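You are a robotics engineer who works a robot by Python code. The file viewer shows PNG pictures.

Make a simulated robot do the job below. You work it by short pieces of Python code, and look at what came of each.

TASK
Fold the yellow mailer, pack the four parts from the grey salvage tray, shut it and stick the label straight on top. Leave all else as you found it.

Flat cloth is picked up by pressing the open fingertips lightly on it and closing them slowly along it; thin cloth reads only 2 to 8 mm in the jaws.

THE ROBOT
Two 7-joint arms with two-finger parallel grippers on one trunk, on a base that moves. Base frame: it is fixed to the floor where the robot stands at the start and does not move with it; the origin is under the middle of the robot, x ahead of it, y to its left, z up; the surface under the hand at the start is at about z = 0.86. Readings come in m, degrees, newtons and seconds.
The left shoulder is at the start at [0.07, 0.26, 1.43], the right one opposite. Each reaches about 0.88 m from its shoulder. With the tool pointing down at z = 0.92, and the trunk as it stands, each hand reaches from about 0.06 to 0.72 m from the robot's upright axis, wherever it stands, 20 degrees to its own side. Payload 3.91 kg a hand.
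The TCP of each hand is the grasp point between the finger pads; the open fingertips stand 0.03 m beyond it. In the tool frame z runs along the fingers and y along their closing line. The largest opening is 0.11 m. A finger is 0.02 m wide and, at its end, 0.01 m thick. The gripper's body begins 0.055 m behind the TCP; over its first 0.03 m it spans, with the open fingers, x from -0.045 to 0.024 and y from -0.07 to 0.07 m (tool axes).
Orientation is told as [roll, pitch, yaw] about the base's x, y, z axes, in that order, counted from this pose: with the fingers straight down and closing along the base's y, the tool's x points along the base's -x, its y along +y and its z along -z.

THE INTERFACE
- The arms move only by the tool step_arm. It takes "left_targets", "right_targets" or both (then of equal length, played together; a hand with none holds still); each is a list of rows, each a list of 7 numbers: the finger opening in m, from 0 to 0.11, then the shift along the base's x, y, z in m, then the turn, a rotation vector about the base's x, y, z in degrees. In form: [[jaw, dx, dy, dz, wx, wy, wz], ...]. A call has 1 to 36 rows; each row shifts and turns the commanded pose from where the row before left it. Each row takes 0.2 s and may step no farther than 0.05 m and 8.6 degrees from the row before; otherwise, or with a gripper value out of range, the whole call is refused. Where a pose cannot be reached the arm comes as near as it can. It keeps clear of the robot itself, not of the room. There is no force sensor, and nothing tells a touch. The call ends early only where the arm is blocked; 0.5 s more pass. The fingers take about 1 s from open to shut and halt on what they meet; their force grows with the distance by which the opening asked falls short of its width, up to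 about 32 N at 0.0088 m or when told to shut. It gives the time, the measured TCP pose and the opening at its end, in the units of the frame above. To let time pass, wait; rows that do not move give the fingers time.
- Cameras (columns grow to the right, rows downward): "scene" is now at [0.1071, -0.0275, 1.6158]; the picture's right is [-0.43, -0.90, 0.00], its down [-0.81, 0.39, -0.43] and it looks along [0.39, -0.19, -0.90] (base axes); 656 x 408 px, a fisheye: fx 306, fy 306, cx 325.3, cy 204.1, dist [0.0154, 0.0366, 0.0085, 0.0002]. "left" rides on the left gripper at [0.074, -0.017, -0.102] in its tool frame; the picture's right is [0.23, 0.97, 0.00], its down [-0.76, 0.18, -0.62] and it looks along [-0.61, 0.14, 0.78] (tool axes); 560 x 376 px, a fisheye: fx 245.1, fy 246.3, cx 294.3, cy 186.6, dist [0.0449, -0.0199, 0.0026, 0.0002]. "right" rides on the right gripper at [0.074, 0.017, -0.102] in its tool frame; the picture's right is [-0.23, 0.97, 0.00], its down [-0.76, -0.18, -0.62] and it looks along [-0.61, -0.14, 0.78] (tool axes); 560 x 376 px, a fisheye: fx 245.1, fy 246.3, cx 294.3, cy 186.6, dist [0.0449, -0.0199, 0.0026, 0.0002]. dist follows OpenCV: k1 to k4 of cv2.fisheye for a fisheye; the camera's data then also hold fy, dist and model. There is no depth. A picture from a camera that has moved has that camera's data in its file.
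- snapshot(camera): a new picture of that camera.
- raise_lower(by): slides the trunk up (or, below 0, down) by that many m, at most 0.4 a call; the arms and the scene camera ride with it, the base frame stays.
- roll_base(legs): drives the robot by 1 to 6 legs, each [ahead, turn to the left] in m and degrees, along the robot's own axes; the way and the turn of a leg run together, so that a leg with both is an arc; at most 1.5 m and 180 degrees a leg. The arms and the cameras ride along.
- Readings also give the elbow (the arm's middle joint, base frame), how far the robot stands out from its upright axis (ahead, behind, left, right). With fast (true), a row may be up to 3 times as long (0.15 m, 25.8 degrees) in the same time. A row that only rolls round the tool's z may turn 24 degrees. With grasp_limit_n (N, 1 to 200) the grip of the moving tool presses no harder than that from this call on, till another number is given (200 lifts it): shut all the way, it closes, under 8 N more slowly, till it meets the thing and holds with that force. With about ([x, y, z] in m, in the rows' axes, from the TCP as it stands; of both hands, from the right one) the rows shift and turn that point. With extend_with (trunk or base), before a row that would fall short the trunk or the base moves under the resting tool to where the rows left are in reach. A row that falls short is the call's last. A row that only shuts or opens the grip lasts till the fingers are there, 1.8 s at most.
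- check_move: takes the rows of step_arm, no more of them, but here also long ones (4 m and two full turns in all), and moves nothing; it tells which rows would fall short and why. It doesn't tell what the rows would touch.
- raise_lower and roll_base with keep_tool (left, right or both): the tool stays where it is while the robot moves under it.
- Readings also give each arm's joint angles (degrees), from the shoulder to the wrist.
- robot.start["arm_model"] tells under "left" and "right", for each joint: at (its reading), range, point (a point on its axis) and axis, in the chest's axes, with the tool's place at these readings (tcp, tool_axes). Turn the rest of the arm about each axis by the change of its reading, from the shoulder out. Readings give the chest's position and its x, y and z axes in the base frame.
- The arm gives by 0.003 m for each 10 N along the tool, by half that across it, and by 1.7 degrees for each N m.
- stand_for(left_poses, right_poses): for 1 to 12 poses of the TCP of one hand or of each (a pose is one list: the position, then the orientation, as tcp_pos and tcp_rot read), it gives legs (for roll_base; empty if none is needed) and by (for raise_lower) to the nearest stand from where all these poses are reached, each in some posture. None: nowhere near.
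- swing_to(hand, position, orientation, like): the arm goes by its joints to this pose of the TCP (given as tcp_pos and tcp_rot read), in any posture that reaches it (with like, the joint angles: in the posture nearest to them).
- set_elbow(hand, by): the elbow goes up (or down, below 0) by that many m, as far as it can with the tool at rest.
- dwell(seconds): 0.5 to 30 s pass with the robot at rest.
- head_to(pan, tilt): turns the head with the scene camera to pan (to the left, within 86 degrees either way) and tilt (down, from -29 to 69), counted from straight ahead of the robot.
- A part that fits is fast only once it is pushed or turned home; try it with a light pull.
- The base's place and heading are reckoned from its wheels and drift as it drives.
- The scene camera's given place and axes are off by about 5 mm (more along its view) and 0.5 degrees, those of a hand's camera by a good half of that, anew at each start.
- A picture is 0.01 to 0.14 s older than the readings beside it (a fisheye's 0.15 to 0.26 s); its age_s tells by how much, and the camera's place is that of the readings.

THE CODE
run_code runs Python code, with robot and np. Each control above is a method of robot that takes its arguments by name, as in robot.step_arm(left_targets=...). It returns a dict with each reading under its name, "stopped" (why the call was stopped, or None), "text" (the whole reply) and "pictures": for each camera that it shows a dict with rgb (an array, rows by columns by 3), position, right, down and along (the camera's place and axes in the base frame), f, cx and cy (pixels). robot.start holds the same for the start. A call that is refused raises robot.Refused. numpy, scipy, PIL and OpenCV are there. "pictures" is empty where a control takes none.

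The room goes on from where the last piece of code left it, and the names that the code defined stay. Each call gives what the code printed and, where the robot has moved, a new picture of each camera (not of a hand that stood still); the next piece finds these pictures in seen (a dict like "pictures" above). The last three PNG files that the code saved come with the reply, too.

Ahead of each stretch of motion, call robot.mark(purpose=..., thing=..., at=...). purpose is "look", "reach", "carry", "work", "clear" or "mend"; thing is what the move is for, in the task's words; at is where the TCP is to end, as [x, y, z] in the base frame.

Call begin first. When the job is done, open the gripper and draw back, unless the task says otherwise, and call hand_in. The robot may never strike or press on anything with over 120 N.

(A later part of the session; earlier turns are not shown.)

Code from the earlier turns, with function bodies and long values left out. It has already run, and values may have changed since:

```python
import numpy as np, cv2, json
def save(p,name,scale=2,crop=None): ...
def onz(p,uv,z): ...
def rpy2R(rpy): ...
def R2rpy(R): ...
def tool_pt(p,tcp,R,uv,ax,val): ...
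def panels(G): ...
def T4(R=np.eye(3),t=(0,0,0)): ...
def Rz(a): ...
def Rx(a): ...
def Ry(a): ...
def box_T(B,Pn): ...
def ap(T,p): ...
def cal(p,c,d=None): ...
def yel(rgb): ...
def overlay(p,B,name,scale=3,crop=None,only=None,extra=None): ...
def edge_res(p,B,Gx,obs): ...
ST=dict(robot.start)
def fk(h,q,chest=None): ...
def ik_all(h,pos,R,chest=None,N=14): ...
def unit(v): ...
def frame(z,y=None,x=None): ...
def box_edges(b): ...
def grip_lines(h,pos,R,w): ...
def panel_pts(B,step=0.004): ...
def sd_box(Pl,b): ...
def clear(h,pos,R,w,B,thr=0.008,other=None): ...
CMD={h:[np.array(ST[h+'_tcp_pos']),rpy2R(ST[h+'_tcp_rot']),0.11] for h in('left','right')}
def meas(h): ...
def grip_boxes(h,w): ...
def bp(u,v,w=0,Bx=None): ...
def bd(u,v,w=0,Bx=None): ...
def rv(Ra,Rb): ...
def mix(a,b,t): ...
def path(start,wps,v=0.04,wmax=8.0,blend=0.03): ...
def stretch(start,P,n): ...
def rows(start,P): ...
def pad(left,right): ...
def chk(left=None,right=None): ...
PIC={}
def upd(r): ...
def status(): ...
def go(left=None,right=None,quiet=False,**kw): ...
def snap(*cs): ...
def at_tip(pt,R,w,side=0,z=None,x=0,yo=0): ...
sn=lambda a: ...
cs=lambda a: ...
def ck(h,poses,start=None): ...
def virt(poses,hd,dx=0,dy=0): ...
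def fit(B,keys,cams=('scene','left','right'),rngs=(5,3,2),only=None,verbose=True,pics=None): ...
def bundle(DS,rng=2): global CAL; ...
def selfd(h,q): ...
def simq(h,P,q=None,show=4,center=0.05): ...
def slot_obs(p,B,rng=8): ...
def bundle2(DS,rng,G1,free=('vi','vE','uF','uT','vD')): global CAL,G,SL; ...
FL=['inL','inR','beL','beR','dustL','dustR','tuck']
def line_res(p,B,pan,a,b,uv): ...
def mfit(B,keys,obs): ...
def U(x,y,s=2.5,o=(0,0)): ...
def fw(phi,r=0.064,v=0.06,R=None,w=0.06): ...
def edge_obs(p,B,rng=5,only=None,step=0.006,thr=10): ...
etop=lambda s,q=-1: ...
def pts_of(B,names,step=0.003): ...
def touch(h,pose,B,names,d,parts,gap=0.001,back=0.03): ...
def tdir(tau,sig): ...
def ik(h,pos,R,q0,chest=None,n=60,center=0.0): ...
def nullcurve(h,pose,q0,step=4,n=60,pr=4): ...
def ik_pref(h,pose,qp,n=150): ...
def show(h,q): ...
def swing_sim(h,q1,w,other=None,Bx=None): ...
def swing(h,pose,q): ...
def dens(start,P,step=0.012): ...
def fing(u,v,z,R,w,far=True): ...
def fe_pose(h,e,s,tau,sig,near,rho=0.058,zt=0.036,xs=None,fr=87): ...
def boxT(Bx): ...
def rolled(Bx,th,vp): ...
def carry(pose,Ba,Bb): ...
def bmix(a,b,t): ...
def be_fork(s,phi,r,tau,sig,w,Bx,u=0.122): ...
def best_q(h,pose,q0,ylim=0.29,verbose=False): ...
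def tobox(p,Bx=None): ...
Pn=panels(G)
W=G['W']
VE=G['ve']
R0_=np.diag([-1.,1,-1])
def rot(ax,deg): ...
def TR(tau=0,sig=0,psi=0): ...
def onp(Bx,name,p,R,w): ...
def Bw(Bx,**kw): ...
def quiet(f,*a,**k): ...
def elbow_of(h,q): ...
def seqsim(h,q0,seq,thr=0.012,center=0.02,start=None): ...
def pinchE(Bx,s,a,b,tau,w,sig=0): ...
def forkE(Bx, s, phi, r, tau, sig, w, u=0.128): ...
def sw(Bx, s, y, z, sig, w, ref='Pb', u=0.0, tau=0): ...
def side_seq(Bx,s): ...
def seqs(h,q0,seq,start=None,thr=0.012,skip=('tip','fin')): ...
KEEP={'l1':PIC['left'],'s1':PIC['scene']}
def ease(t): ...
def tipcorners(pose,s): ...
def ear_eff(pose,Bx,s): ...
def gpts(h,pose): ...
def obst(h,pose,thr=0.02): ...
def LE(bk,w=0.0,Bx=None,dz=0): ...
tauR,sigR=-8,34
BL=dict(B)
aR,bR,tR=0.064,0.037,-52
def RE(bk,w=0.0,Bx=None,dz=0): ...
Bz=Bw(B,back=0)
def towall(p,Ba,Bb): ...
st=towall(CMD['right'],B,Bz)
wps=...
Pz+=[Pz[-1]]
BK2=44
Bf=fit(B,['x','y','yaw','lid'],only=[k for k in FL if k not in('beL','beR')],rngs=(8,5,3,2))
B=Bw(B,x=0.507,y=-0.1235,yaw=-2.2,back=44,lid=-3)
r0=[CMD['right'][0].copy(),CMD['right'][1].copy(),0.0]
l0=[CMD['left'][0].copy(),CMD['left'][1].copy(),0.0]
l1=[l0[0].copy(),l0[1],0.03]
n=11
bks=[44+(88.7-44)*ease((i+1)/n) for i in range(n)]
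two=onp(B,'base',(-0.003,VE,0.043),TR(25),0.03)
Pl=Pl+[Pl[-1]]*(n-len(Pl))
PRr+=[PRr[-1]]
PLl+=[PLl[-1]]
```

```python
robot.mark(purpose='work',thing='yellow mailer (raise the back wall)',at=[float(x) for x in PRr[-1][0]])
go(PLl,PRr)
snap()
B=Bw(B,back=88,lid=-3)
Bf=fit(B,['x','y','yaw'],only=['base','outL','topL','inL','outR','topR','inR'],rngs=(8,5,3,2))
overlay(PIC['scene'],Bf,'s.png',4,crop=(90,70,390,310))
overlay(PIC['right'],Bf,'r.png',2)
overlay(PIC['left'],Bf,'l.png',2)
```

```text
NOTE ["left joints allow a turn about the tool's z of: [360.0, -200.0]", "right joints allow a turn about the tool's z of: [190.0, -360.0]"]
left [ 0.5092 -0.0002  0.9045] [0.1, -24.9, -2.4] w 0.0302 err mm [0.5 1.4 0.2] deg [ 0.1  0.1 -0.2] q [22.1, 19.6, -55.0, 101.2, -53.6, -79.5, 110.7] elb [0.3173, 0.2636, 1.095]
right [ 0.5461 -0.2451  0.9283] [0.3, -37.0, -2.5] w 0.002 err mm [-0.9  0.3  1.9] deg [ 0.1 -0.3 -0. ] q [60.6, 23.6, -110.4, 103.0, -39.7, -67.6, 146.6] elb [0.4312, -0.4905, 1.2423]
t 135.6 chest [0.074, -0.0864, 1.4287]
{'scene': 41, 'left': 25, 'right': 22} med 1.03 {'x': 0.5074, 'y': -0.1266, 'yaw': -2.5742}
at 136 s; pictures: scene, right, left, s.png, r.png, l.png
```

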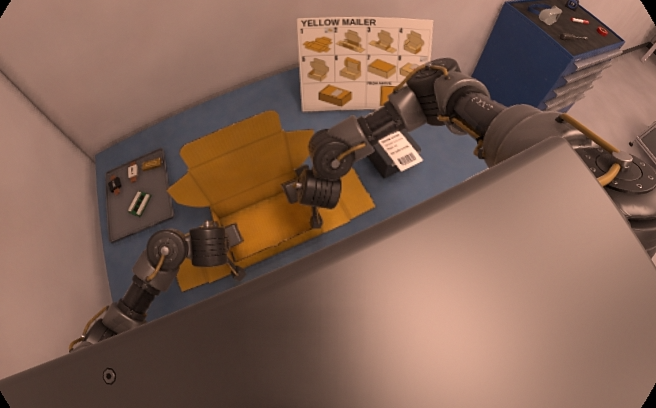

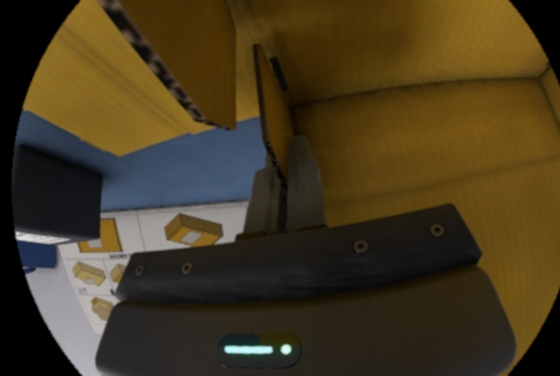

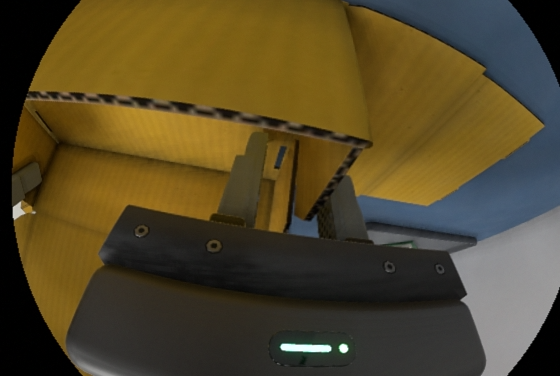

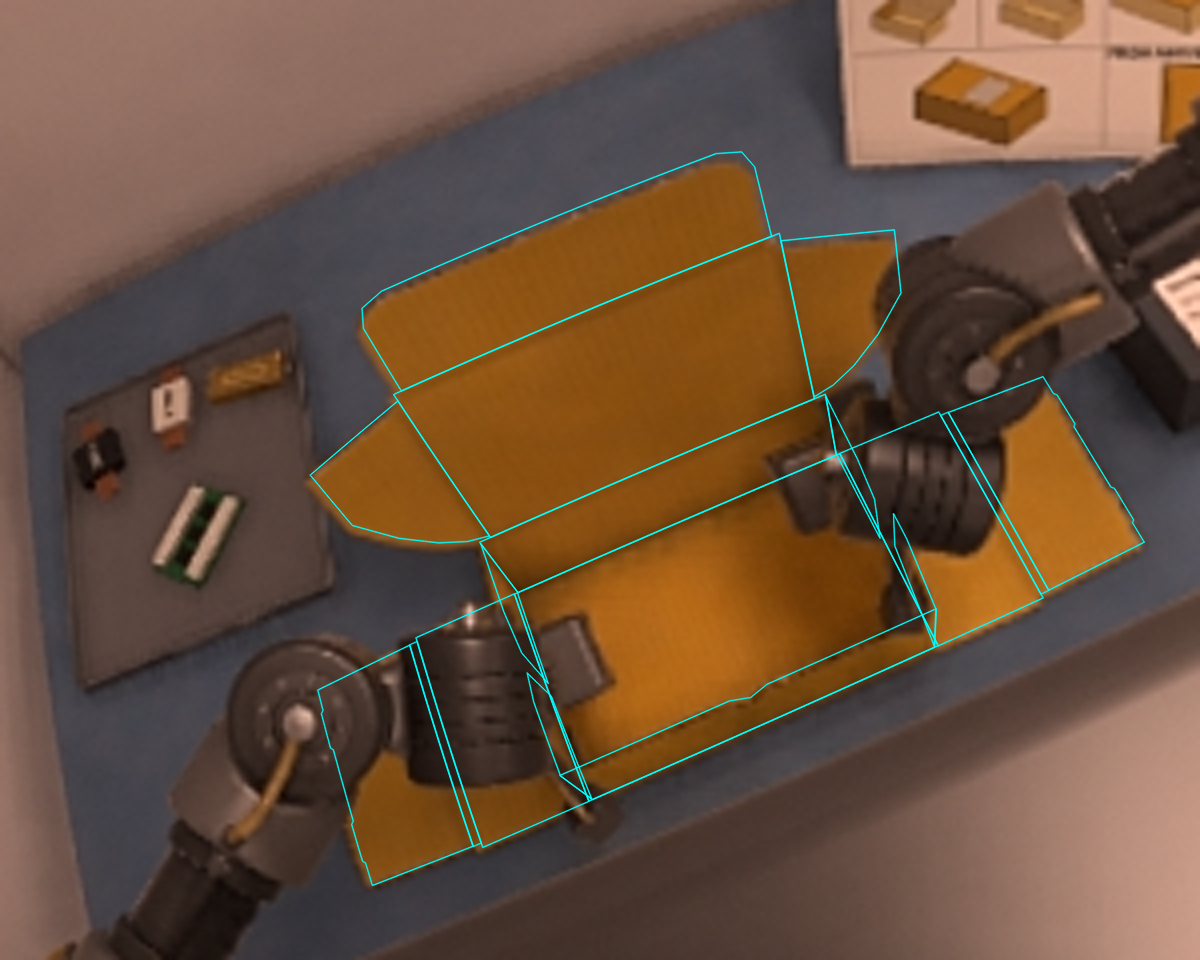

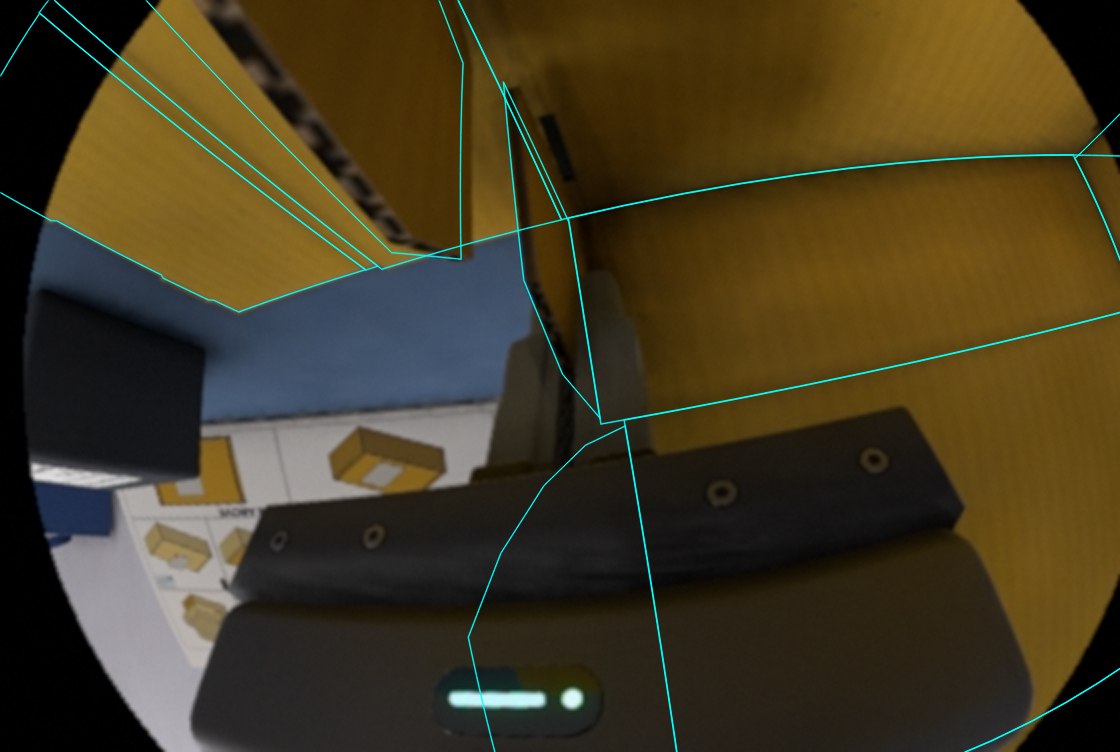

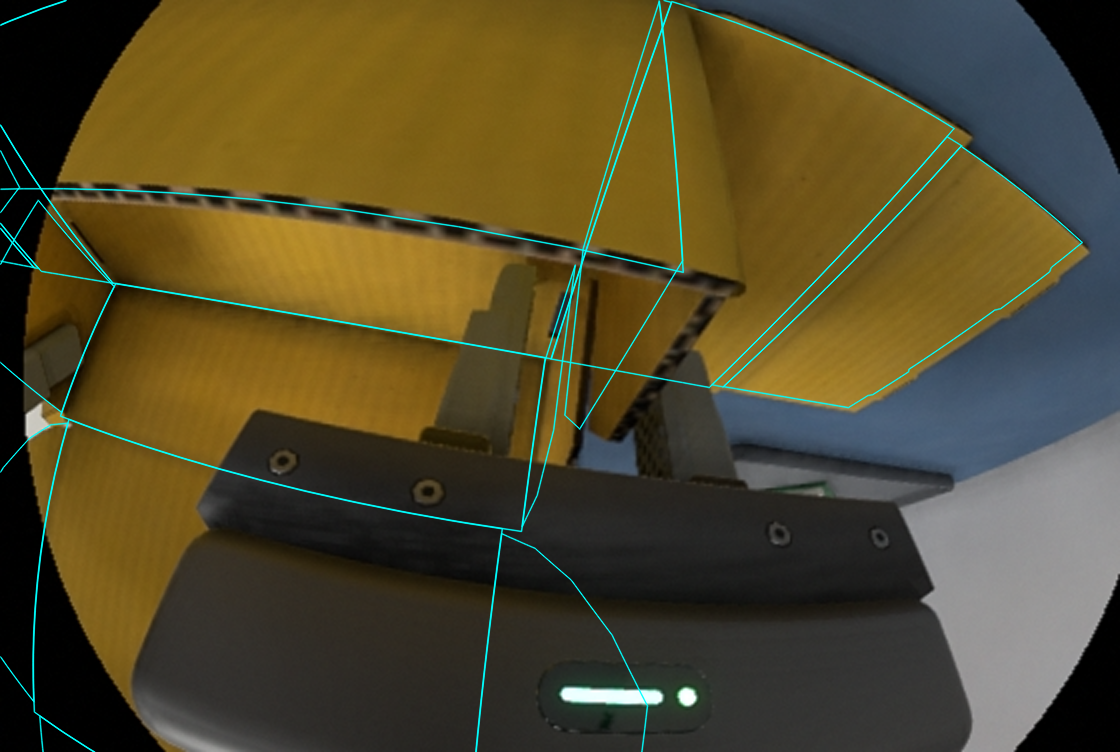

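```python
save(KEEP['l2'],'a.png',8,crop=(455,50,560,185))
save(KEEP['r3'],'b.png',8,crop=(50,20,160,145))
save(KEEP['l3'],'c.png',8,crop=(440,40,560,135))
```

```text
at 136 s; pictures: a.png, b.png, c.png
```

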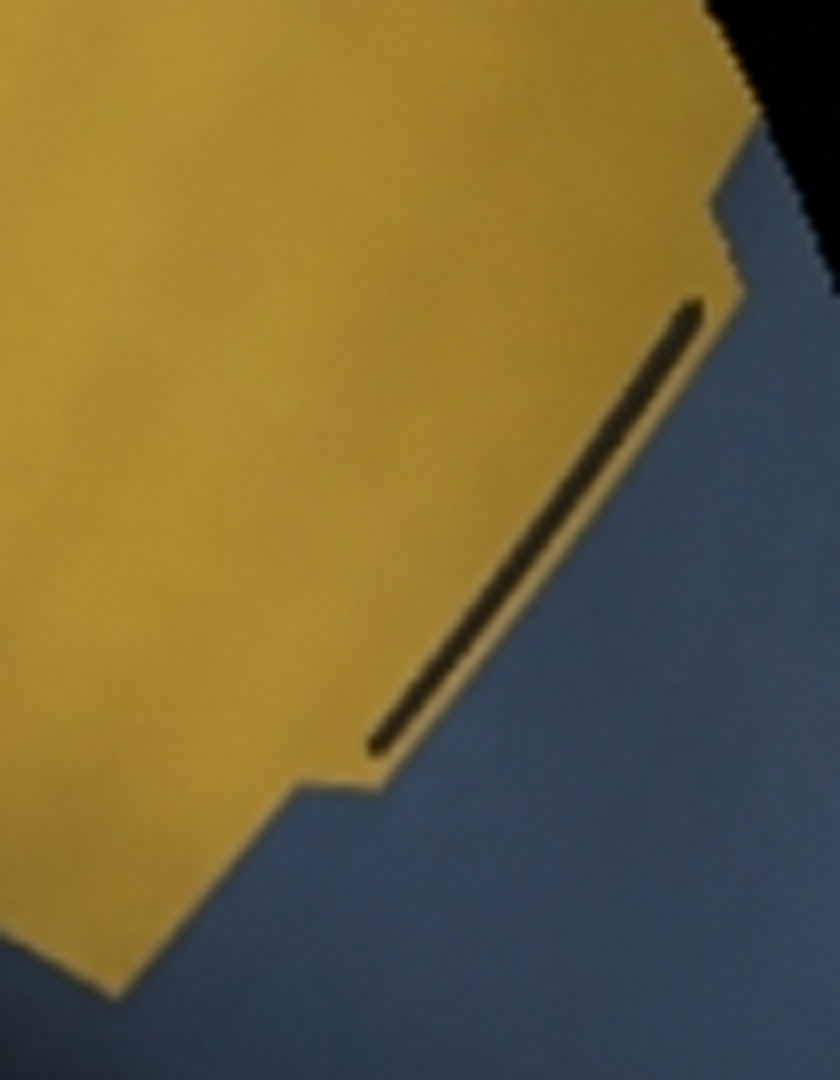

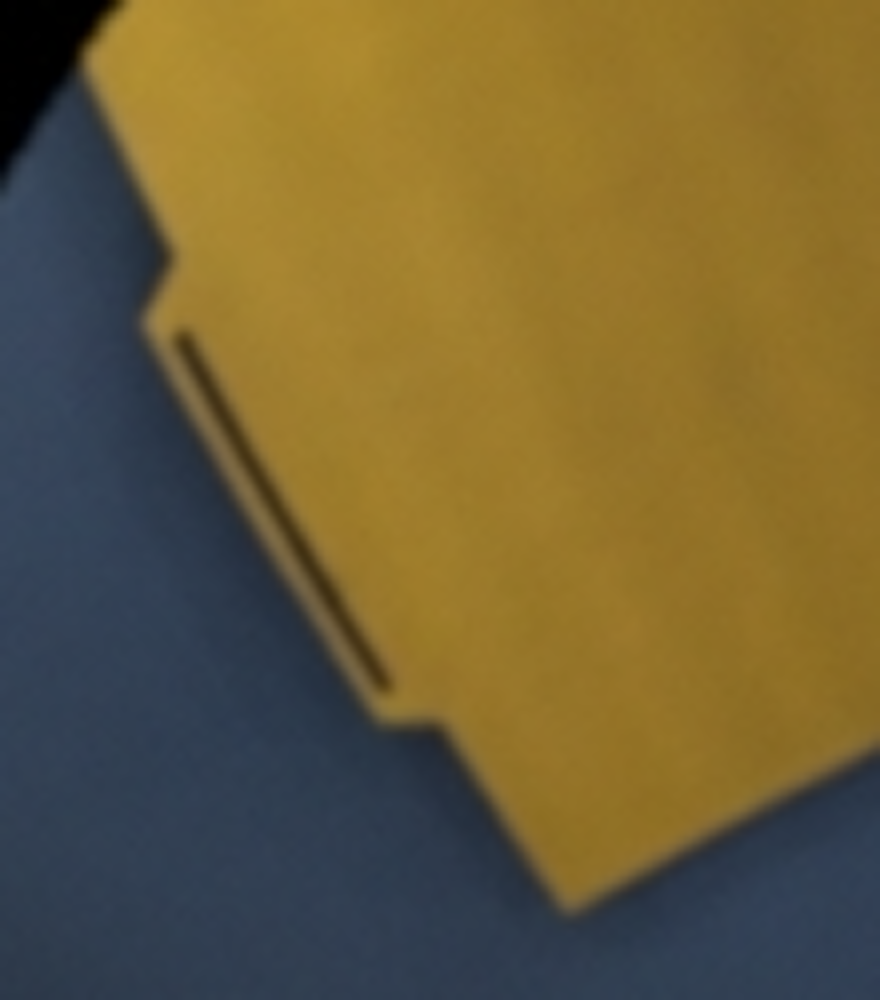

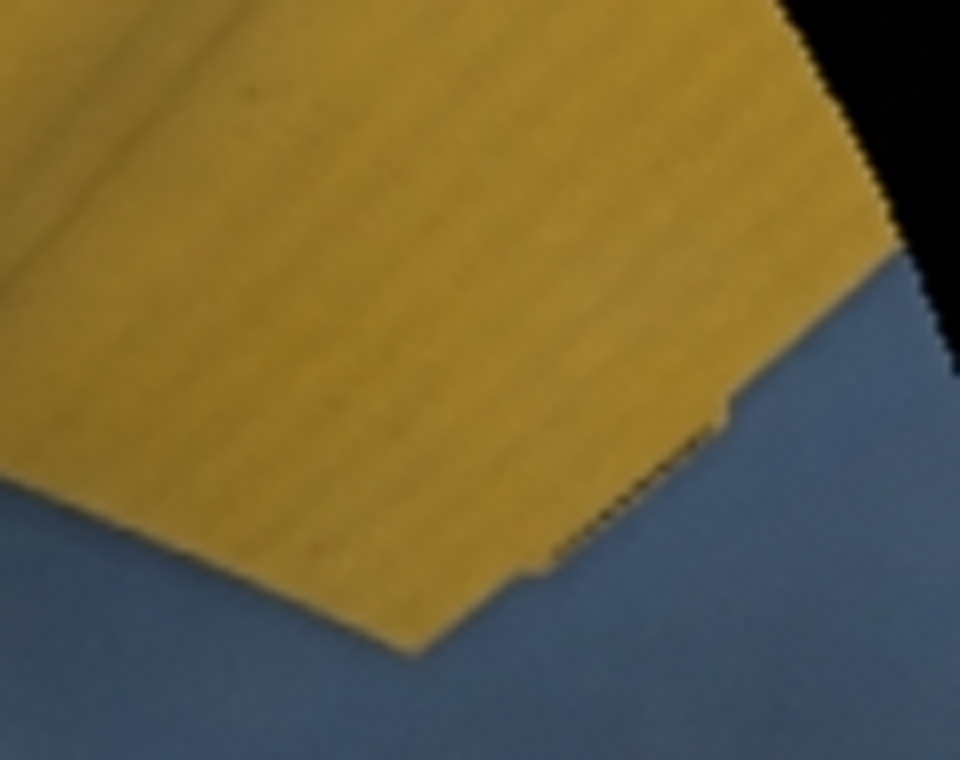

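```python
B=Bw(B,x=0.5074,y=-0.1222,yaw=-2.45,back=88.5,lid=-2.5,feR=86)
def TS(tau,sig): return rot('x',sig)@rot('y',-tau)@R0_
def sw(Bx,s,y,z,sig,w,ref='Pb',u=0.005,tau=12):
    R=TS(tau,-s*sig); n=-s*R[:,1]
    off={'Pb':w/2+0.0085,'Pi':w/2,'T':0,'Po':-w/2}[ref]
    zin=np.array([0,-s*sn(sig),-cs(sig)])
    T=np.array([u,s*(W+y),z])-n*off-zin*0.01*sn(abs(tau))
    return onp(Bx,'base',T-0.03*R[:,2],R,w)
Bs=Bw(B,y=-0.04,yaw=-2.0); RO=8.5
Bsr=rolled(Bs,-RO,W)
gL=[CMD['left'][0].copy(),CMD['left'][1].copy(),0.0]
r0=[CMD['right'][0].copy(),CMD['right'][1].copy(),0.0]; r1=[r0[0].copy(),r0[1],0.022]
upR=[r0[0]+bd(-0.025,0,0.06),r0[1],0.022]
midR=sw(Bs,-1,0.15,0.125,30,0.0,tau=20)
outR=sw(Bs,-1,0.176,0.052,45,0.0)
Pr=path(r1,[upR,midR,outR],v=0.03,wmax=7.5,blend=0.025); print(len(Pr))
n=len(Pr); ts=[0,0]+[ease((i+1)/(n-2)) for i in range(n-2)]
Bt=[rolled(bmix(B,Bs,t),-RO*t,W) for t in ts]
PLl=[gL,gL]+[carry(gL,B,b_) for b_ in Bt]; PRr=[r0,r1]+Pr
PLl+=[PLl[-1]]; PRr+=[PRr[-1]]
for a_,b_,Bx in zip(PLl[2:],PRr[2:],Bt):
    print(np.round(b_[0],3),round(b_[2],3),clear('right',*b_,Bx,thr=0.014,other=('left',*a_)),obst('right',b_),[c for c in clear('left',*a_,Bx,thr=0.012) if c[1][1:]!='eL'])
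simq('right',PRr,show=4); simq('left',PLl,show=4)
chk(PLl,PRr)
```

```text
10
[ 0.537 -0.245  0.951] 0.022 [('tip+', 'beR', 11.6), ('tip-', 'beR', 10.4)] [] [('tip+', 'base', 11.6), ('tip-', 'base', 11.6), ('tip+', 'outL', 11.6)]
[ 0.526 -0.247  0.976] 0.021 [] [] [('tip+', 'base', 11.6), ('tip-', 'base', 11.6), ('tip+', 'outL', 11.6)]
[ 0.516 -0.263  0.991] 0.018 [] [] [('tip+', 'base', 11.6), ('tip-', 'base', 11.6), ('tip+', 'outL', 11.6)]
[ 0.51  -0.282  0.996] 0.013 [] [] [('tip+', 'base', 11.6), ('tip-', 'base', 11.6), ('tip+', 'outL', 11.6)]
[ 0.504 -0.3    1.   ] 0.009 [] [] [('tip+', 'base', 11.6), ('tip-', 'base', 11.6), ('tip+', 'outL', 11.6)]
[ 0.498 -0.319  1.004] 0.004 [] [] [('tip+', 'base', 11.6), ('tip-', 'base', 11.6), ('tip+', 'outL', 11.6)]
[ 0.493 -0.336  1.001] 0.001 [] [] [('tip+', 'base', 11.6), ('tip-', 'base', 11.6), ('tip+', 'outL', 11.6)]
[ 0.493 -0.349  0.98 ] 0.0 [] [] [('tip+', 'base', 11.6), ('tip-', 'base', 11.6), ('tip+', 'outL', 11.6)]
[ 0.494 -0.359  0.955] 0.0 [] [] [('tip+', 'base', 11.6), ('tip-', 'base', 11.6), ('tip+', 'outL', 11.6)]
[ 0.495 -0.369  0.929] 0.0 [] [('disp', np.float64(8.7))] [('tip+', 'base', 11.6), ('tip-', 'base', 11.6), ('tip+', 'outL', 11.6)]
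right 0 [  57   25 -105  102  -38  -68  140] e 0.0 0.0 self 0.053 elb [ 0.42 -0.5   1.23]
right 4 [ 30  28 -53 117 -78 -73 138] e 0.0 0.0 self 0.048 elb [ 0.31 -0.52  1.14]
right 8 [ 23  50 -43 117 -55 -29 123] e 0.0 0.0 self 0.097 elb [ 0.24 -0.63  1.2 ]
right 12 [ 19  49 -43  92 -50   2 104] e 0.0 0.0 self 0.103 elb [ 0.22 -0.63  1.19]
left 0 [ 22  20 -55 101 -53 -79 111] e 0.0 0.0 self 0.039 elb [0.32 0.26 1.1 ]
left 4 [ 22  20 -55 102 -53 -79 111] e 0.0 0.0 self 0.04 elb [0.32 0.27 1.1 ]
left 8 [ 22  32 -58 107 -45 -67 110] e 0.0 0.0 self 0.055 elb [0.31 0.34 1.13]
left 12 [ 21  38 -58 109 -40 -61 107] e 0.0 0.0 self 0.063 elb [0.3  0.37 1.14]
check 13 rows: every row is in reach
at 136 s; pictures: scene
```

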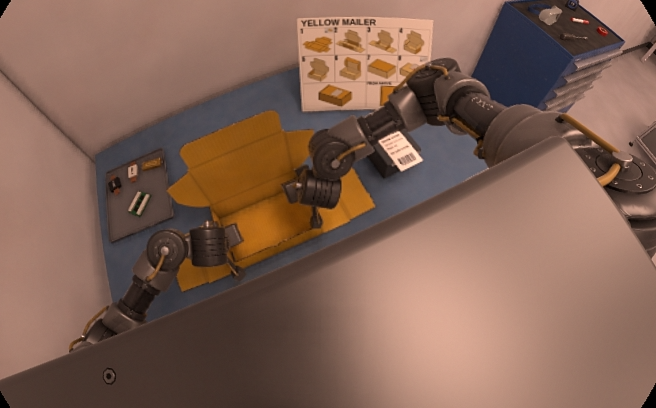

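```python
qL=np.array(ST['left_joint angles']); qR=np.array(ST['right_joint angles'])
nullcurve('left',carry(gL,B,Bsr),np.array([21,38,-58,109,-40,-61,107.]),step=4,n=24,pr=3)
for (x,y,yaw) in [(0.507,-0.10,-18),(0.51,-0.085,-15),(0.52,-0.09,-20),(0.507,-0.075,-10)]:
    Bs=Bw(B,x=x,y=y,yaw=yaw); Bsr=rolled(Bs,-RO,W)
    print('==',x,y,yaw)
    seqs('left',qL,[('roll',carry(gL,B,Bsr),None),('flat',carry(gL,B,Bs),None)],start=gL)
    sq=[('up',upR,None),('mid',sw(Bs,-1,0.15,0.125,30,0.0,tau=15),None),('out',sw(Bs,-1,0.176,0.052,45,0.0,tau=8),None),('K0',sw(Bs,-1,0.125,0.018,45,0.0,tau=8),None),('K3',sw(Bs,-1,0.004,0.108,48,0.052,tau=8),None),('K7',sw(Bs,-1,0.002,0.045,0,0.05,'Po',tau=12),None),('K8',sw(Bs,-1,0.002,0.02,0,0.008,'Po',tau=12),None)]
    seqs('right',qR,sq,start=r1); print([obst('right',p,0.05) for _,p,_ in sq])
```

```text
[ -7   7  -6 109 -32 -72  45] self 0.046 elb [0.143 0.212 1.052]
[ -6  11 -10 109 -36 -71  54] self 0.05 elb [0.155 0.236 1.055]
[ -4  15 -15 109 -40 -70  63] self 0.051 elb [0.17  0.262 1.061]
[ -1  20 -20 109 -42 -69  72] self 0.053 elb [0.188 0.287 1.069]
[  2  24 -26 109 -43 -67  81] self 0.056 elb [0.208 0.311 1.08 ]
[  6  29 -34 109 -43 -65  88] self 0.058 elb [0.23  0.332 1.093]
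[ 11  32 -41 109 -43 -64  95] self 0.06 elb [0.252 0.35  1.108]
[ 16  35 -49 109 -42 -62 101] self 0.061 elb [0.276 0.364 1.124]
[ 23  39 -61 109 -40 -60 109] self 0.063 elb [0.306 0.376 1.147]
[ 29  40 -69 109 -38 -59 114] self 0.065 elb [0.328 0.382 1.164]
[ 35  41 -78 109 -36 -58 119] self 0.066 elb [0.35  0.384 1.181]
[ 41  41 -87 109 -34 -57 124] self 0.068 elb [0.372 0.383 1.199]
[ 47  41 -96 109 -32 -56 129] self 0.069 elb [0.393 0.38  1.217]
[  53   39 -105  109  -29  -55  133] self 0.07 elb [0.414 0.373 1.235]
[  59   37 -113  109  -26  -54  138] self 0.071 elb [0.434 0.362 1.253]
[  64   35 -122  110  -23  -53  143] self 0.073 elb [0.454 0.348 1.272]
== 0.507 -0.1 -18
roll     [ 29  30 -60  99 -46 -53  97] e0.0000 self 0.072 elb [0.34 0.33 1.14] wr [0.48 0.14 1.11] 
flat     [ 30  26 -62  99 -50 -64  99] e0.0000 self 0.059 elb [0.35 0.3  1.13] wr [0.48 0.11 1.11] 
up       [ 23  20 -45 114 -76 -86 124] e0.0000 self 0.029 elb [ 0.28 -0.47  1.1 ] wr [ 0.44 -0.31  1.17] 
mid      [  -1  -22   30  130   35 -114  -45] e0.0079 self -0.019 elb [ 0.15 -0.22  1.07] wr [ 0.32 -0.37  1.15] 
out      [  15  -22   61  102   32 -114  -69] e0.0345 self -0.007 elb [ 0.25 -0.24  1.08] wr [ 0.36 -0.44  1.06] 
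K0       [  10  -22   48   99   53 -114  -80] e0.0094 self -0.007 elb [ 0.22 -0.23  1.08] wr [ 0.38 -0.41  1.05] 
K3       [   1  -22   14  112   73 -114  -67] e0.0085 self -0.007 elb [ 0.17 -0.22  1.08] wr [ 0.39 -0.3   1.11] 
K7       [  19   12  -65  105   49 -104   31] e0.0000 self 0.004 elb [ 0.26 -0.41  1.08] wr [ 0.37 -0.2   1.09] 
K8       [ 13  13 -60 103  48 -99  27] e0.0000 self 0.005 elb [ 0.23 -0.41  1.07] wr [ 0.36 -0.22  1.07] 
[[], [], [('disp', np.float64(24.4))], [('disp', np.float64(15.6))], [], [], []]
== 0.51 -0.085 -15
roll     [ 27  32 -59 101 -45 -54  99] e0.0000 self 0.071 elb [0.34 0.34 1.14] wr [0.48 0.15 1.11] 
flat     [ 29  28 -61 101 -50 -65 101] e0.0000 self 0.058 elb [0.35 0.31 1.13] wr [0.48 0.12 1.11] 
up       [ 23  20 -45 114 -76 -86 124] e0.0000 self 0.029 elb [ 0.28 -0.47  1.1 ] wr [ 0.44 -0.31  1.17] 
mid      [   1  -22   28  128   32 -114  -44] e0.0072 self -0.020 elb [ 0.17 -0.22  1.07] wr [ 0.34 -0.37  1.15] 
out      [  16  -22   59  101   30 -114  -66] e0.0306 self -0.007 elb [ 0.25 -0.24  1.09] wr [ 0.38 -0.44  1.06] 
K0       [  12  -22   46   97   51 -114  -78] e0.0053 self -0.007 elb [ 0.23 -0.23  1.08] wr [ 0.39 -0.4   1.05] 
K3       [   3  -22   13  110   72 -114  -67] e0.0080 self -0.007 elb [ 0.18 -0.22  1.08] wr [ 0.4  -0.29  1.11] 
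K7       [  20   10  -66  102   51 -103   26] e0.0000 self 0.000 elb [ 0.27 -0.4   1.08] wr [ 0.38 -0.19  1.09] 
K8       [ 14  10 -60 101  51 -98  21] e0.0000 self 0.002 elb [ 0.24 -0.4   1.07] wr [ 0.37 -0.2   1.07] 
[[], [], [('disp', np.float64(0.7))], [('disp', np.float64(1.7))], [], [], []]
== 0.52 -0.09 -20
roll     [ 30  30 -59  97 -47 -49  95] e0.0000 self 0.077 elb [0.35 0.33 1.14] wr [0.5  0.15 1.11] 
flat     [ 31  27 -62  97 -49 -60  96] e0.0000 self 0.064 elb [0.36 0.31 1.14] wr [0.49 0.12 1.11] 
up       [ 23  20 -45 114 -76 -86 124] e0.0000 self 0.029 elb [ 0.28 -0.47  1.1 ] wr [ 0.44 -0.31  1.17] 
mid      [  -2  -22   27  131   35 -114  -42] e0.0014 self -0.022 elb [ 0.15 -0.22  1.07] wr [ 0.32 -0.36  1.15] 
out      [  12  -22   52  104   44 -114  -72] e0.0295 self -0.007 elb [ 0.23 -0.24  1.08] wr [ 0.36 -0.42  1.06] 
K0       [   9  -22   44   99   62 -114  -83] e0.0062 self -0.007 elb [ 0.21 -0.23  1.08] wr [ 0.38 -0.39  1.05] 
K3       [   2  -22   12  112   78 -114  -68] e0.0041 self -0.007 elb [ 0.18 -0.22  1.08] wr [ 0.39 -0.29  1.12] 
K7       [  21   10  -66  101   51 -104   32] e0.0000 self 0.004 elb [ 0.27 -0.4   1.08] wr [ 0.38 -0.19  1.09] 
K8       [ 15  11 -61 100  50 -99  28] e0.0000 self 0.006 elb [ 0.24 -0.4   1.07] wr [ 0.37 -0.2   1.07] 
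[[], [], [('disp', np.float64(24.7))], [('disp', np.float64(22.0))], [], [], []]
== 0.507 -0.075 -10
roll     [ 25  33 -59 104 -44 -57 103] e0.0000 self 0.067 elb [0.32 0.35 1.14] wr [0.46 0.16 1.11] 
flat     [ 26  29 -59 103 -51 -68 106] e0.0000 self 0.053 elb [0.33 0.32 1.13] wr [0.46 0.13 1.11] 
up       [ 23  20 -45 114 -76 -86 124] e0.0000 self 0.029 elb [ 0.28 -0.47  1.1 ] wr [ 0.44 -0.31  1.17] 
mid      [   4  -22   29  124   28 -114  -44] e0.0102 self -0.020 elb [ 0.19 -0.23  1.08] wr [ 0.36 -0.37  1.15] 
out      [  20  -22   62   97   17 -114  -60] e0.0274 self -0.007 elb [ 0.27 -0.24  1.1 ] wr [ 0.39 -0.44  1.06] 
K0       [  14  -22   48   95   41 -114  -73] e0.0015 self -0.007 elb [ 0.25 -0.24  1.09] wr [ 0.41 -0.4   1.05] 
K3       [   5  -22   13  106   68 -114  -67] e0.0108 self -0.007 elb [ 0.2  -0.22  1.08] wr [ 0.42 -0.29  1.11] 
K7       [  20    8  -65  101   53 -102   18] e0.0000 self -0.005 elb [ 0.27 -0.38  1.08] wr [ 0.38 -0.18  1.09] 
K8       [ 14   8 -58  99  52 -97  13] e0.0000 self -0.003 elb [ 0.24 -0.38  1.07] wr [ 0.37 -0.19  1.07] 
[[], [], [('disp', np.float64(0.0))], [('disp', np.float64(0.0))], [], [], []]
at 136 s; pictures: none, as the robot has not moved
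```

```python
nullcurve('left',gL,qL,step=4,n=30,pr=3)
Bs=Bw(B,y=-0.055,yaw=-2.0); Bsr=rolled(Bs,-RO,W)
for qq in [[10,8,-28,101,-55,-85,85.],[14,13,-38,101,-56,-83,95.]]:
    q=ik('left',gL[0],gL[1],np.array(qq))[0]; show('left',q)
    seqs('left',q,[('roll',carry(gL,B,Bsr),None),('flat',carry(gL,B,Bs),None)],start=gL)
upR=onp(B,'base',(0.025,-VE,0.125),TR(20),0.022)
sq=[('up',upR,None),('mid',sw(Bs,-1,0.15,0.125,28,0.0,tau=12),None),('out',sw(Bs,-1,0.174,0.056,38,0.0,tau=10),None),('K0',sw(Bs,-1,0.13,0.018,40,0.0,tau=10),None),('K3',sw(Bs,-1,0.004,0.108,48,0.052,tau=10),None),('K7',sw(Bs,-1,0.002,0.045,0,0.05,'Po',tau=12),None),('K8',sw(Bs,-1,0.002,0.02,0,0.008,'Po',tau=12),None)]
seqs('right',qR,sq,start=r1); print([obst('right',p,0.05) for _,p,_ in sq])
```

```text
[  59   16 -108  100  -63  -58  169] self 0.069 elb [0.476 0.228 1.23 ]
[  54   18 -100  100  -65  -62  164] self 0.065 elb [0.458 0.242 1.208]
[ 49  19 -92 100 -67 -65 158] self 0.06 elb [0.439 0.251 1.187]
[ 44  20 -84  99 -69 -68 152] self 0.056 elb [0.418 0.258 1.166]
[ 38  21 -76  99 -69 -71 145] self 0.051 elb [0.396 0.262 1.148]
[ 34  21 -69  99 -68 -74 137] self 0.046 elb [0.374 0.264 1.131]
[ 29  20 -63 100 -65 -76 129] self 0.042 elb [0.353 0.264 1.117]
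[ 25  20 -58 101 -60 -78 120] self 0.04 elb [0.334 0.264 1.106]
[ 21  20 -54 102 -51 -80 108] self 0.038 elb [0.312 0.265 1.095]
[ 19  20 -53 102 -44 -81  99] self 0.038 elb [0.299 0.266 1.09 ]
[ 17  20 -52 103 -35 -81  90] self 0.037 elb [0.288 0.267 1.085]
[ 15  20 -52 103 -27 -82  82] self 0.037 elb [0.278 0.267 1.082]
[ 14  19 -52 104 -18 -82  74] self 0.036 elb [0.27  0.266 1.079]
[ 13  19 -53 104 -10 -82  66] self 0.035 elb [0.264 0.265 1.077]
[ 12  19 -54 104  -1 -82  58] self 0.036 elb [0.258 0.262 1.074]
[ 12  18 -55 104   8 -82  50] self 0.037 elb [0.254 0.258 1.072]
[ 11  17 -56 104  17 -82  42] self 0.035 elb [0.25  0.253 1.07 ]
[ 10  16 -57 103  26 -82  34] self 0.029 elb [0.246 0.246 1.067]
left [ 18  20 -52 102 -41 -81  96] self 0.038 elb [0.295 0.266 1.088]
roll     [ 13  31 -44 108 -42 -65  97] e0.0000 self 0.058 elb [0.26 0.34 1.11] wr [0.42 0.17 1.1 ] 
flat     [ 14  27 -46 107 -46 -76  97] e0.0000 self 0.044 elb [0.27 0.32 1.1 ] wr [0.43 0.14 1.1 ] 
left [ 19  20 -53 102 -46 -80 101] self 0.038 elb [0.302 0.266 1.091]
roll     [ 16  33 -50 108 -42 -64 101] e0.0000 self 0.059 elb [0.28 0.35 1.12] wr [0.43 0.17 1.1 ] 
flat     [ 17  28 -49 107 -50 -75 103] e0.0000 self 0.045 elb [0.29 0.32 1.1 ] wr [0.44 0.14 1.1 ] 
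up       [ 62  22 -91 107 -83 -48 171] e0.0020 self 0.080 elb [ 0.44 -0.48  1.26] wr [ 0.5  -0.25  1.23] 
mid      [ 53  57 -81 115 -47 -17 134] e0.0000 self 0.106 elb [ 0.3  -0.66  1.29] wr [ 0.45 -0.49  1.23] 
out      [ 43  56 -81  97 -33   2 117] e0.0000 self 0.102 elb [ 0.28 -0.66  1.26] wr [ 0.44 -0.54  1.15] 
K0       [ 40  50 -82  92 -29   1 115] e0.0000 self 0.102 elb [ 0.29 -0.63  1.22] wr [ 0.44 -0.5   1.1 ] 
K3       [ 41  44 -78 103 -30  -7 125] e0.0000 self 0.105 elb [ 0.31 -0.6   1.21] wr [ 0.45 -0.43  1.14] 
K7       [ 58   8 -93  92 -81 -43 170] e0.0000 self 0.084 elb [ 0.45 -0.39  1.23] wr [ 0.5  -0.17  1.19] 
K8       [ 57  11 -96  91 -74 -44 165] e0.0000 self 0.083 elb [ 0.44 -0.41  1.22] wr [ 0.5  -0.19  1.16] 
[[], [], [('disp', np.float64(14.1))], [('disp', np.float64(19.7))], [], [], []]
at 136 s; pictures: none, as the robot has not moved
```

```python
upR=onp(B,'base',(0.03,-VE,0.125),TR(24,6),0.022)
for (x,y,yaw,ro) in [(0.56,-0.06,-2,8.5),(0.56,-0.08,-2,7),(0.58,-0.08,-2,7),(0.56,-0.075,4,7.5)]:
    Bs=Bw(B,x=x,y=y,yaw=yaw); Bsr=rolled(Bs,-ro,W)
    print('==',x,y,yaw,ro)
    seqs('left',qL,[('roll',carry(gL,B,Bsr),None),('flat',carry(gL,B,Bs),None)],start=gL)
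    sq=[('up',upR,None),('mid',sw(Bs,-1,0.15,0.125,28,0.0,tau=12),None),('out',sw(Bs,-1,0.172,0.056,34,0.0,tau=10),None),('K0',sw(Bs,-1,0.135,0.016,36,0.0,tau=10),None),('K3',sw(Bs,-1,0.004,0.108,48,0.052,tau=10),None),('K7',sw(Bs,-1,0.002,0.045,0,0.05,'Po',tau=12),None),('K8',sw(Bs,-1,0.002,0.02,0,0.008,'Po',tau=12),None)]
    seqs('right',qR,sq,start=r1); print([obst('right',p,0.05) for _,p,_ in sq])
```

```text
== 0.56 -0.06 -2 8.5
roll     [ 26  32 -55 100 -45 -58 106] e0.0000 self 0.066 elb [0.33 0.34 1.14] wr [0.48 0.16 1.11] 
flat     [ 27  27 -55  98 -53 -69 110] e0.0000 self 0.053 elb [0.34 0.31 1.13] wr [0.49 0.13 1.11] 
up       [ 58  27 -87 110 -73 -53 159] e0.0000 self 0.074 elb [ 0.42 -0.51  1.24] wr [ 0.49 -0.29  1.22] 
mid      [ 52  52 -72 104 -53 -12 129] e0.0000 self 0.107 elb [ 0.32 -0.64  1.28] wr [ 0.5  -0.49  1.24] 
out      [ 45  50 -73  89 -44   0 115] e0.0000 self 0.103 elb [ 0.31 -0.63  1.25] wr [ 0.5  -0.53  1.16] 
K0       [ 42  44 -74  83 -40   0 112] e0.0000 self 0.103 elb [ 0.32 -0.6   1.22] wr [ 0.5  -0.5   1.11] 
K3       [ 41  39 -70  93 -39  -2 122] e0.0000 self 0.103 elb [ 0.33 -0.58  1.2 ] wr [ 0.5  -0.43  1.14] 
K7       [ 57   8 -84  81 -79 -44 155] e0.0000 self 0.083 elb [ 0.45 -0.39  1.22] wr [ 0.55 -0.18  1.19] 
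K8       [ 55  11 -86  80 -73 -44 149] e0.0000 self 0.083 elb [ 0.44 -0.41  1.21] wr [ 0.55 -0.21  1.16] 
[[], [], [('disp', np.float64(18.5))], [('disp', np.float64(20.4))], [], [], []]
== 0.56 -0.08 -2 7
roll     [ 27  28 -55  98 -46 -62 107] e0.0000 self 0.061 elb [0.34 0.32 1.13] wr [0.49 0.14 1.11] 
flat     [ 27  24 -55  96 -53 -71 109] e0.0000 self 0.050 elb [0.34 0.29 1.12] wr [0.49 0.11 1.11] 
up       [ 58  27 -87 110 -73 -53 159] e0.0000 self 0.074 elb [ 0.42 -0.51  1.24] wr [ 0.49 -0.29  1.22] 
mid      [ 52  54 -72 103 -53 -10 127] e0.0000 self 0.106 elb [ 0.31 -0.65  1.28] wr [ 0.5  -0.51  1.24] 
out      [ 45  52 -74  87 -44   2 114] e0.0000 self 0.102 elb [ 0.3  -0.64  1.25] wr [ 0.5  -0.54  1.16] 
K0       [ 42  46 -75  81 -40   2 111] e0.0000 self 0.102 elb [ 0.31 -0.61  1.22] wr [ 0.5  -0.52  1.11] 
K3       [ 42  41 -70  92 -38   0 121] e0.0000 self 0.102 elb [ 0.33 -0.59  1.21] wr [ 0.5  -0.45  1.14] 
K7       [ 57  11 -85  84 -78 -43 155] e0.0000 self 0.084 elb [ 0.44 -0.41  1.23] wr [ 0.55 -0.2   1.19] 
K8       [ 55  14 -87  83 -72 -43 149] e0.0000 self 0.084 elb [ 0.43 -0.43  1.22] wr [ 0.55 -0.23  1.16] 
[[], [], [('disp', np.float64(11.4))], [('disp', np.float64(4.2))], [], [], []]
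== 0.58 -0.08 -2 7
roll     [ 28  27 -55  95 -47 -60 106] e0.0000 self 0.064 elb [0.35 0.31 1.13] wr [0.5  0.14 1.11] 
flat     [ 30  24 -55  93 -52 -68 108] e0.0000 self 0.053 elb [0.36 0.29 1.13] wr [0.51 0.11 1.11] 
up       [ 58  27 -87 110 -73 -53 159] e0.0000 self 0.074 elb [ 0.42 -0.51  1.24] wr [ 0.49 -0.29  1.22] 
mid      [ 53  51 -72  99 -54  -9 126] e0.0000 self 0.105 elb [ 0.33 -0.64  1.28] wr [ 0.52 -0.51  1.24] 
out      [ 47  49 -73  83 -46   4 112] e0.0000 self 0.101 elb [ 0.32 -0.63  1.25] wr [ 0.52 -0.54  1.16] 
K0       [ 44  43 -74  77 -41   4 110] e0.0000 self 0.101 elb [ 0.33 -0.6   1.22] wr [ 0.52 -0.51  1.11] 
K3       [ 43  39 -70  88 -40   2 120] e0.0000 self 0.101 elb [ 0.34 -0.58  1.21] wr [ 0.52 -0.45  1.14] 
K7       [ 57  10 -83  79 -76 -42 149] e0.0000 self 0.085 elb [ 0.45 -0.4   1.23] wr [ 0.57 -0.21  1.19] 
K8       [ 55  13 -84  78 -71 -42 144] e0.0000 self 0.084 elb [ 0.44 -0.42  1.22] wr [ 0.56 -0.23  1.16] 
[[], [], [('disp', np.float64(11.4))], [('disp', np.float64(4.3))], [], [], []]
== 0.56 -0.075 4 7.5
roll     [ 24  28 -54 101 -46 -66 112] e0.0000 self 0.056 elb [0.32 0.32 1.12] wr [0.47 0.14 1.11] 
flat     [ 24  23 -51  98 -56 -76 114] e0.0000 self 0.043 elb [0.33 0.28 1.11] wr [0.48 0.11 1.11] 
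up       [ 58  27 -87 110 -73 -53 159] e0.0000 self 0.074 elb [ 0.42 -0.51  1.24] wr [ 0.49 -0.29  1.22] 
mid      [ 56  49 -74  94 -56  -4 120] e0.0000 self 0.104 elb [ 0.34 -0.63  1.28] wr [ 0.54 -0.5   1.24] 
out      [ 51  46 -76  76 -49   8 107] e0.0000 self 0.100 elb [ 0.34 -0.61  1.25] wr [ 0.54 -0.54  1.16] 
K0       [ 47  40 -77  71 -45   9 105] e0.0000 self 0.100 elb [ 0.35 -0.58  1.22] wr [ 0.54 -0.51  1.12] 
K3       [ 46  38 -71  85 -44   7 116] e0.0000 self 0.099 elb [ 0.35 -0.57  1.21] wr [ 0.54 -0.44  1.15] 
K7       [ 59  11 -87  82 -74 -40 146] e0.0000 self 0.086 elb [ 0.45 -0.41  1.23] wr [ 0.56 -0.2   1.19] 
K8       [ 57  14 -88  80 -68 -40 140] e0.0000 self 0.087 elb [ 0.44 -0.42  1.22] wr [ 0.56 -0.23  1.16] 
[[], [], [('disp', np.float64(11.4))], [('disp', np.float64(7.1))], [], [], []]
at 136 s; pictures: none, as the robot has not moved
```

```python
Bs=Bw(B,x=0.57,y=-0.072,yaw=2.0); RO=7.5; Bsr=rolled(Bs,-RO,W)
upR=onp(B,'base',(0.02,-VE-0.004,0.128),TR(28,6),0.022)
midR=sw(Bs,-1,0.15,0.128,27,0.0,tau=14)
outR=sw(Bs,-1,0.172,0.056,36,0.0,tau=10)
Pr=path(r1,[upR,midR,outR],v=0.026,wmax=7.5,blend=0.025); n=len(Pr); print(n)
ts=[0,0]+[ease((i+1)/(n-2)) for i in range(n-2)]
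Bt=[rolled(bmix(B,Bs,t),-RO*t,W) for t in ts]
PLl=[gL,gL]+[carry(gL,B,b_) for b_ in Bt]; PRr=[r0,r1]+Pr
PLl+=[PLl[-1]]; PRr+=[PRr[-1]]
for a_,b_,Bx in zip(PLl[2:],PRr[2:],Bt):
    print(np.round(b_[0],3),round(b_[2],3),clear('right',*b_,Bx,thr=0.014,other=('left',*a_)),obst('right',b_))
simq('right',PRr,show=3); simq('left',PLl,show=4)
chk(PLl,PRr)
T=box_T(Bs,Pn)['base']; print('left wall corners',[np.round(T[:3,:3]@np.array([u,v,0])+T[:3,3],3) for u,v in [(0.08,0.2),(0.075,0.287),(0.08,0.125)]])
```

```text
11
[ 0.538 -0.247  0.949] 0.022 [('tip+', 'beR', 10.4), ('tip-', 'beR', 10.9)] []
[ 0.529 -0.248  0.971] 0.022 [('tip+', 'beR', 12.6), ('tip-', 'beR', 13.0)] []
[ 0.528 -0.261  0.99 ] 0.02 [] []
[ 0.538 -0.282  0.996] 0.016 [] []
[ 0.548 -0.304  1.   ] 0.012 [] []
[ 0.558 -0.325  1.005] 0.008 [] []
[ 0.568 -0.347  1.009] 0.004 [] []
[ 0.577 -0.368  1.004] 0.001 [] []
[ 0.579 -0.378  0.983] 0.0 [] []
[ 0.58  -0.386  0.96 ] 0.0 [] []
[ 0.581 -0.394  0.938] 0.0 [] [('disp', np.float64(7.8))]
right 0 [  57   25 -105  102  -38  -68  140] e 0.0 0.0 self 0.053 elb [ 0.42 -0.5   1.23]
right 3 [ 46  28 -77 110 -69 -66 147] e 0.0 0.0 self 0.058 elb [ 0.38 -0.52  1.19]
right 6 [ 49  42 -70 111 -61 -39 134] e 0.0 0.0 self 0.088 elb [ 0.35 -0.59  1.24]
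right 9 [ 49  48 -64  96 -58 -11 120] e 0.0 0.0 self 0.106 elb [ 0.33 -0.63  1.26]
right 12 [ 45  45 -66  76 -53   7 104] e 0.0 0.0 self 0.101 elb [ 0.33 -0.61  1.24]
right 13 [ 45  45 -66  76 -53   7 104] e 0.0 0.0 self 0.101 elb [ 0.33 -0.61  1.24]
left 0 [ 22  20 -55 101 -53 -79 111] e 0.0 0.0 self 0.039 elb [0.32 0.26 1.1 ]
left 4 [ 22  20 -55 101 -53 -79 111] e 0.0 0.0 self 0.039 elb [0.32 0.27 1.1 ]
left 8 [ 24  25 -55 100 -49 -70 110] e 0.0 0.0 self 0.051 elb [0.33 0.3  1.11]
left 12 [ 25  29 -54  99 -46 -63 109] e 0.0 0.0 self 0.059 elb [0.33 0.32 1.13]
left 13 [ 25  29 -54  99 -46 -63 109] e 0.0 0.0 self 0.059 elb [0.33 0.32 1.13]
check 14 rows: every row is in reach
left wall corners [array([0.643, 0.131, 0.861]), array([0.635, 0.217, 0.861]), array([0.646, 0.056, 0.861])]
at 136 s; pictures: scene
```

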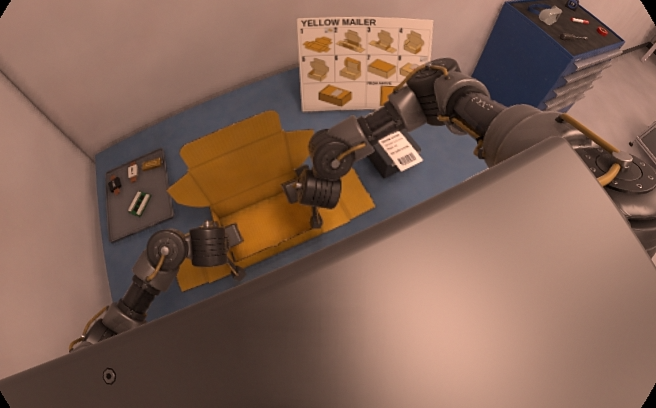

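```python
p=PIC['scene']; tc=[onz(p,uv,0.872) for uv in [(173,217),(111.5,241.5)]]; print(tc)
Bs=Bw(B,x=0.566,y=-0.064,yaw=2.0); Bsr=rolled(Bs,-RO,W)
midR=sw(Bs,-1,0.15,0.128,27,0.0,tau=14)
outR=sw(Bs,-1,0.173,0.060,36,0.0,tau=10)
Pr=path(r1,[upR,midR,outR],v=0.026,wmax=7.5,blend=0.025); n=len(Pr)
ts=[0,0]+[ease((i+1)/(n-2)) for i in range(n-2)]
Bt=[rolled(bmix(B,Bs,t),-RO*t,W) for t in ts]
PLl=[gL,gL]+[carry(gL,B,b_) for b_ in Bt]; PRr=[r0,r1]+Pr
PLl+=[PLl[-1]]; PRr+=[PRr[-1]]
bad=False
for a_,b_,Bx in zip(PLl[2:],PRr[2:],Bt):
    c=clear('right',*b_,Bx,thr=0.012,other=('left',*a_))+obst('right',b_); bad|=any(x[-1]<8 for x in c)
    if c: print(c)
q=quiet(simq,'left',PLl); ey=fk('left',q)[2][3][1]; print('elbow y',ey)
chk(PLl,PRr)
if not bad and ey<0.33 and min(tc[0][0],tc[1][0])>0.655:
    robot.mark(purpose='reach',thing='yellow mailer (right side wall; left hand holds the ears and tips the box)',at=[float(x) for x in outR[0]])
    go(PLl,PRr)
    snap()
    overlay(PIC['scene'],Bsr,'s.png',4,crop=(90,60,390,300))
    overlay(PIC['right'],Bsr,'r.png',2)
    overlay(PIC['left'],Bsr,'l.png',2)
```

```text
[array([0.6556, 0.1162, 0.872 ]), array([0.6792, 0.3323, 0.872 ])]
[('tip+', 'beR', 10.4), ('tip-', 'beR', 10.9)]
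[('disp', np.float64(13.3))]
elbow y 0.32746793811080893
check 13 rows: every row is in reach
NOTE ["left joints allow a turn about the tool's z of: [340.0, -180.0]", "right joints allow a turn about the tool's z of: [70.0, -310.0]"]
left [0.5572 0.0638 0.904 ] [-7.8, -24.8, 5.5] w 0.0025 err mm [-0.5  1.8 -0.4] deg [ 0.4 -0.  -0. ] q [24.8, 29.8, -53.6, 99.7, -45.9, -63.4, 109.1] elb [0.3278, 0.3271, 1.1303]
right [ 0.576  -0.3873  0.9436] [36.4, -8.1, -3.7] w 0.0001 err mm [-1.1 -0.6  2. ] deg [-0.  -0.   0.2] q [57.3, 47.8, -91.5, 80.8, -36.8, 12.2, 115.7] elb [0.3458, -0.6193, 1.2781]
t 139.3 chest [0.0747, -0.0853, 1.4299]
at 139 s; pictures: scene, right, left, s.png, r.png, l.png
```

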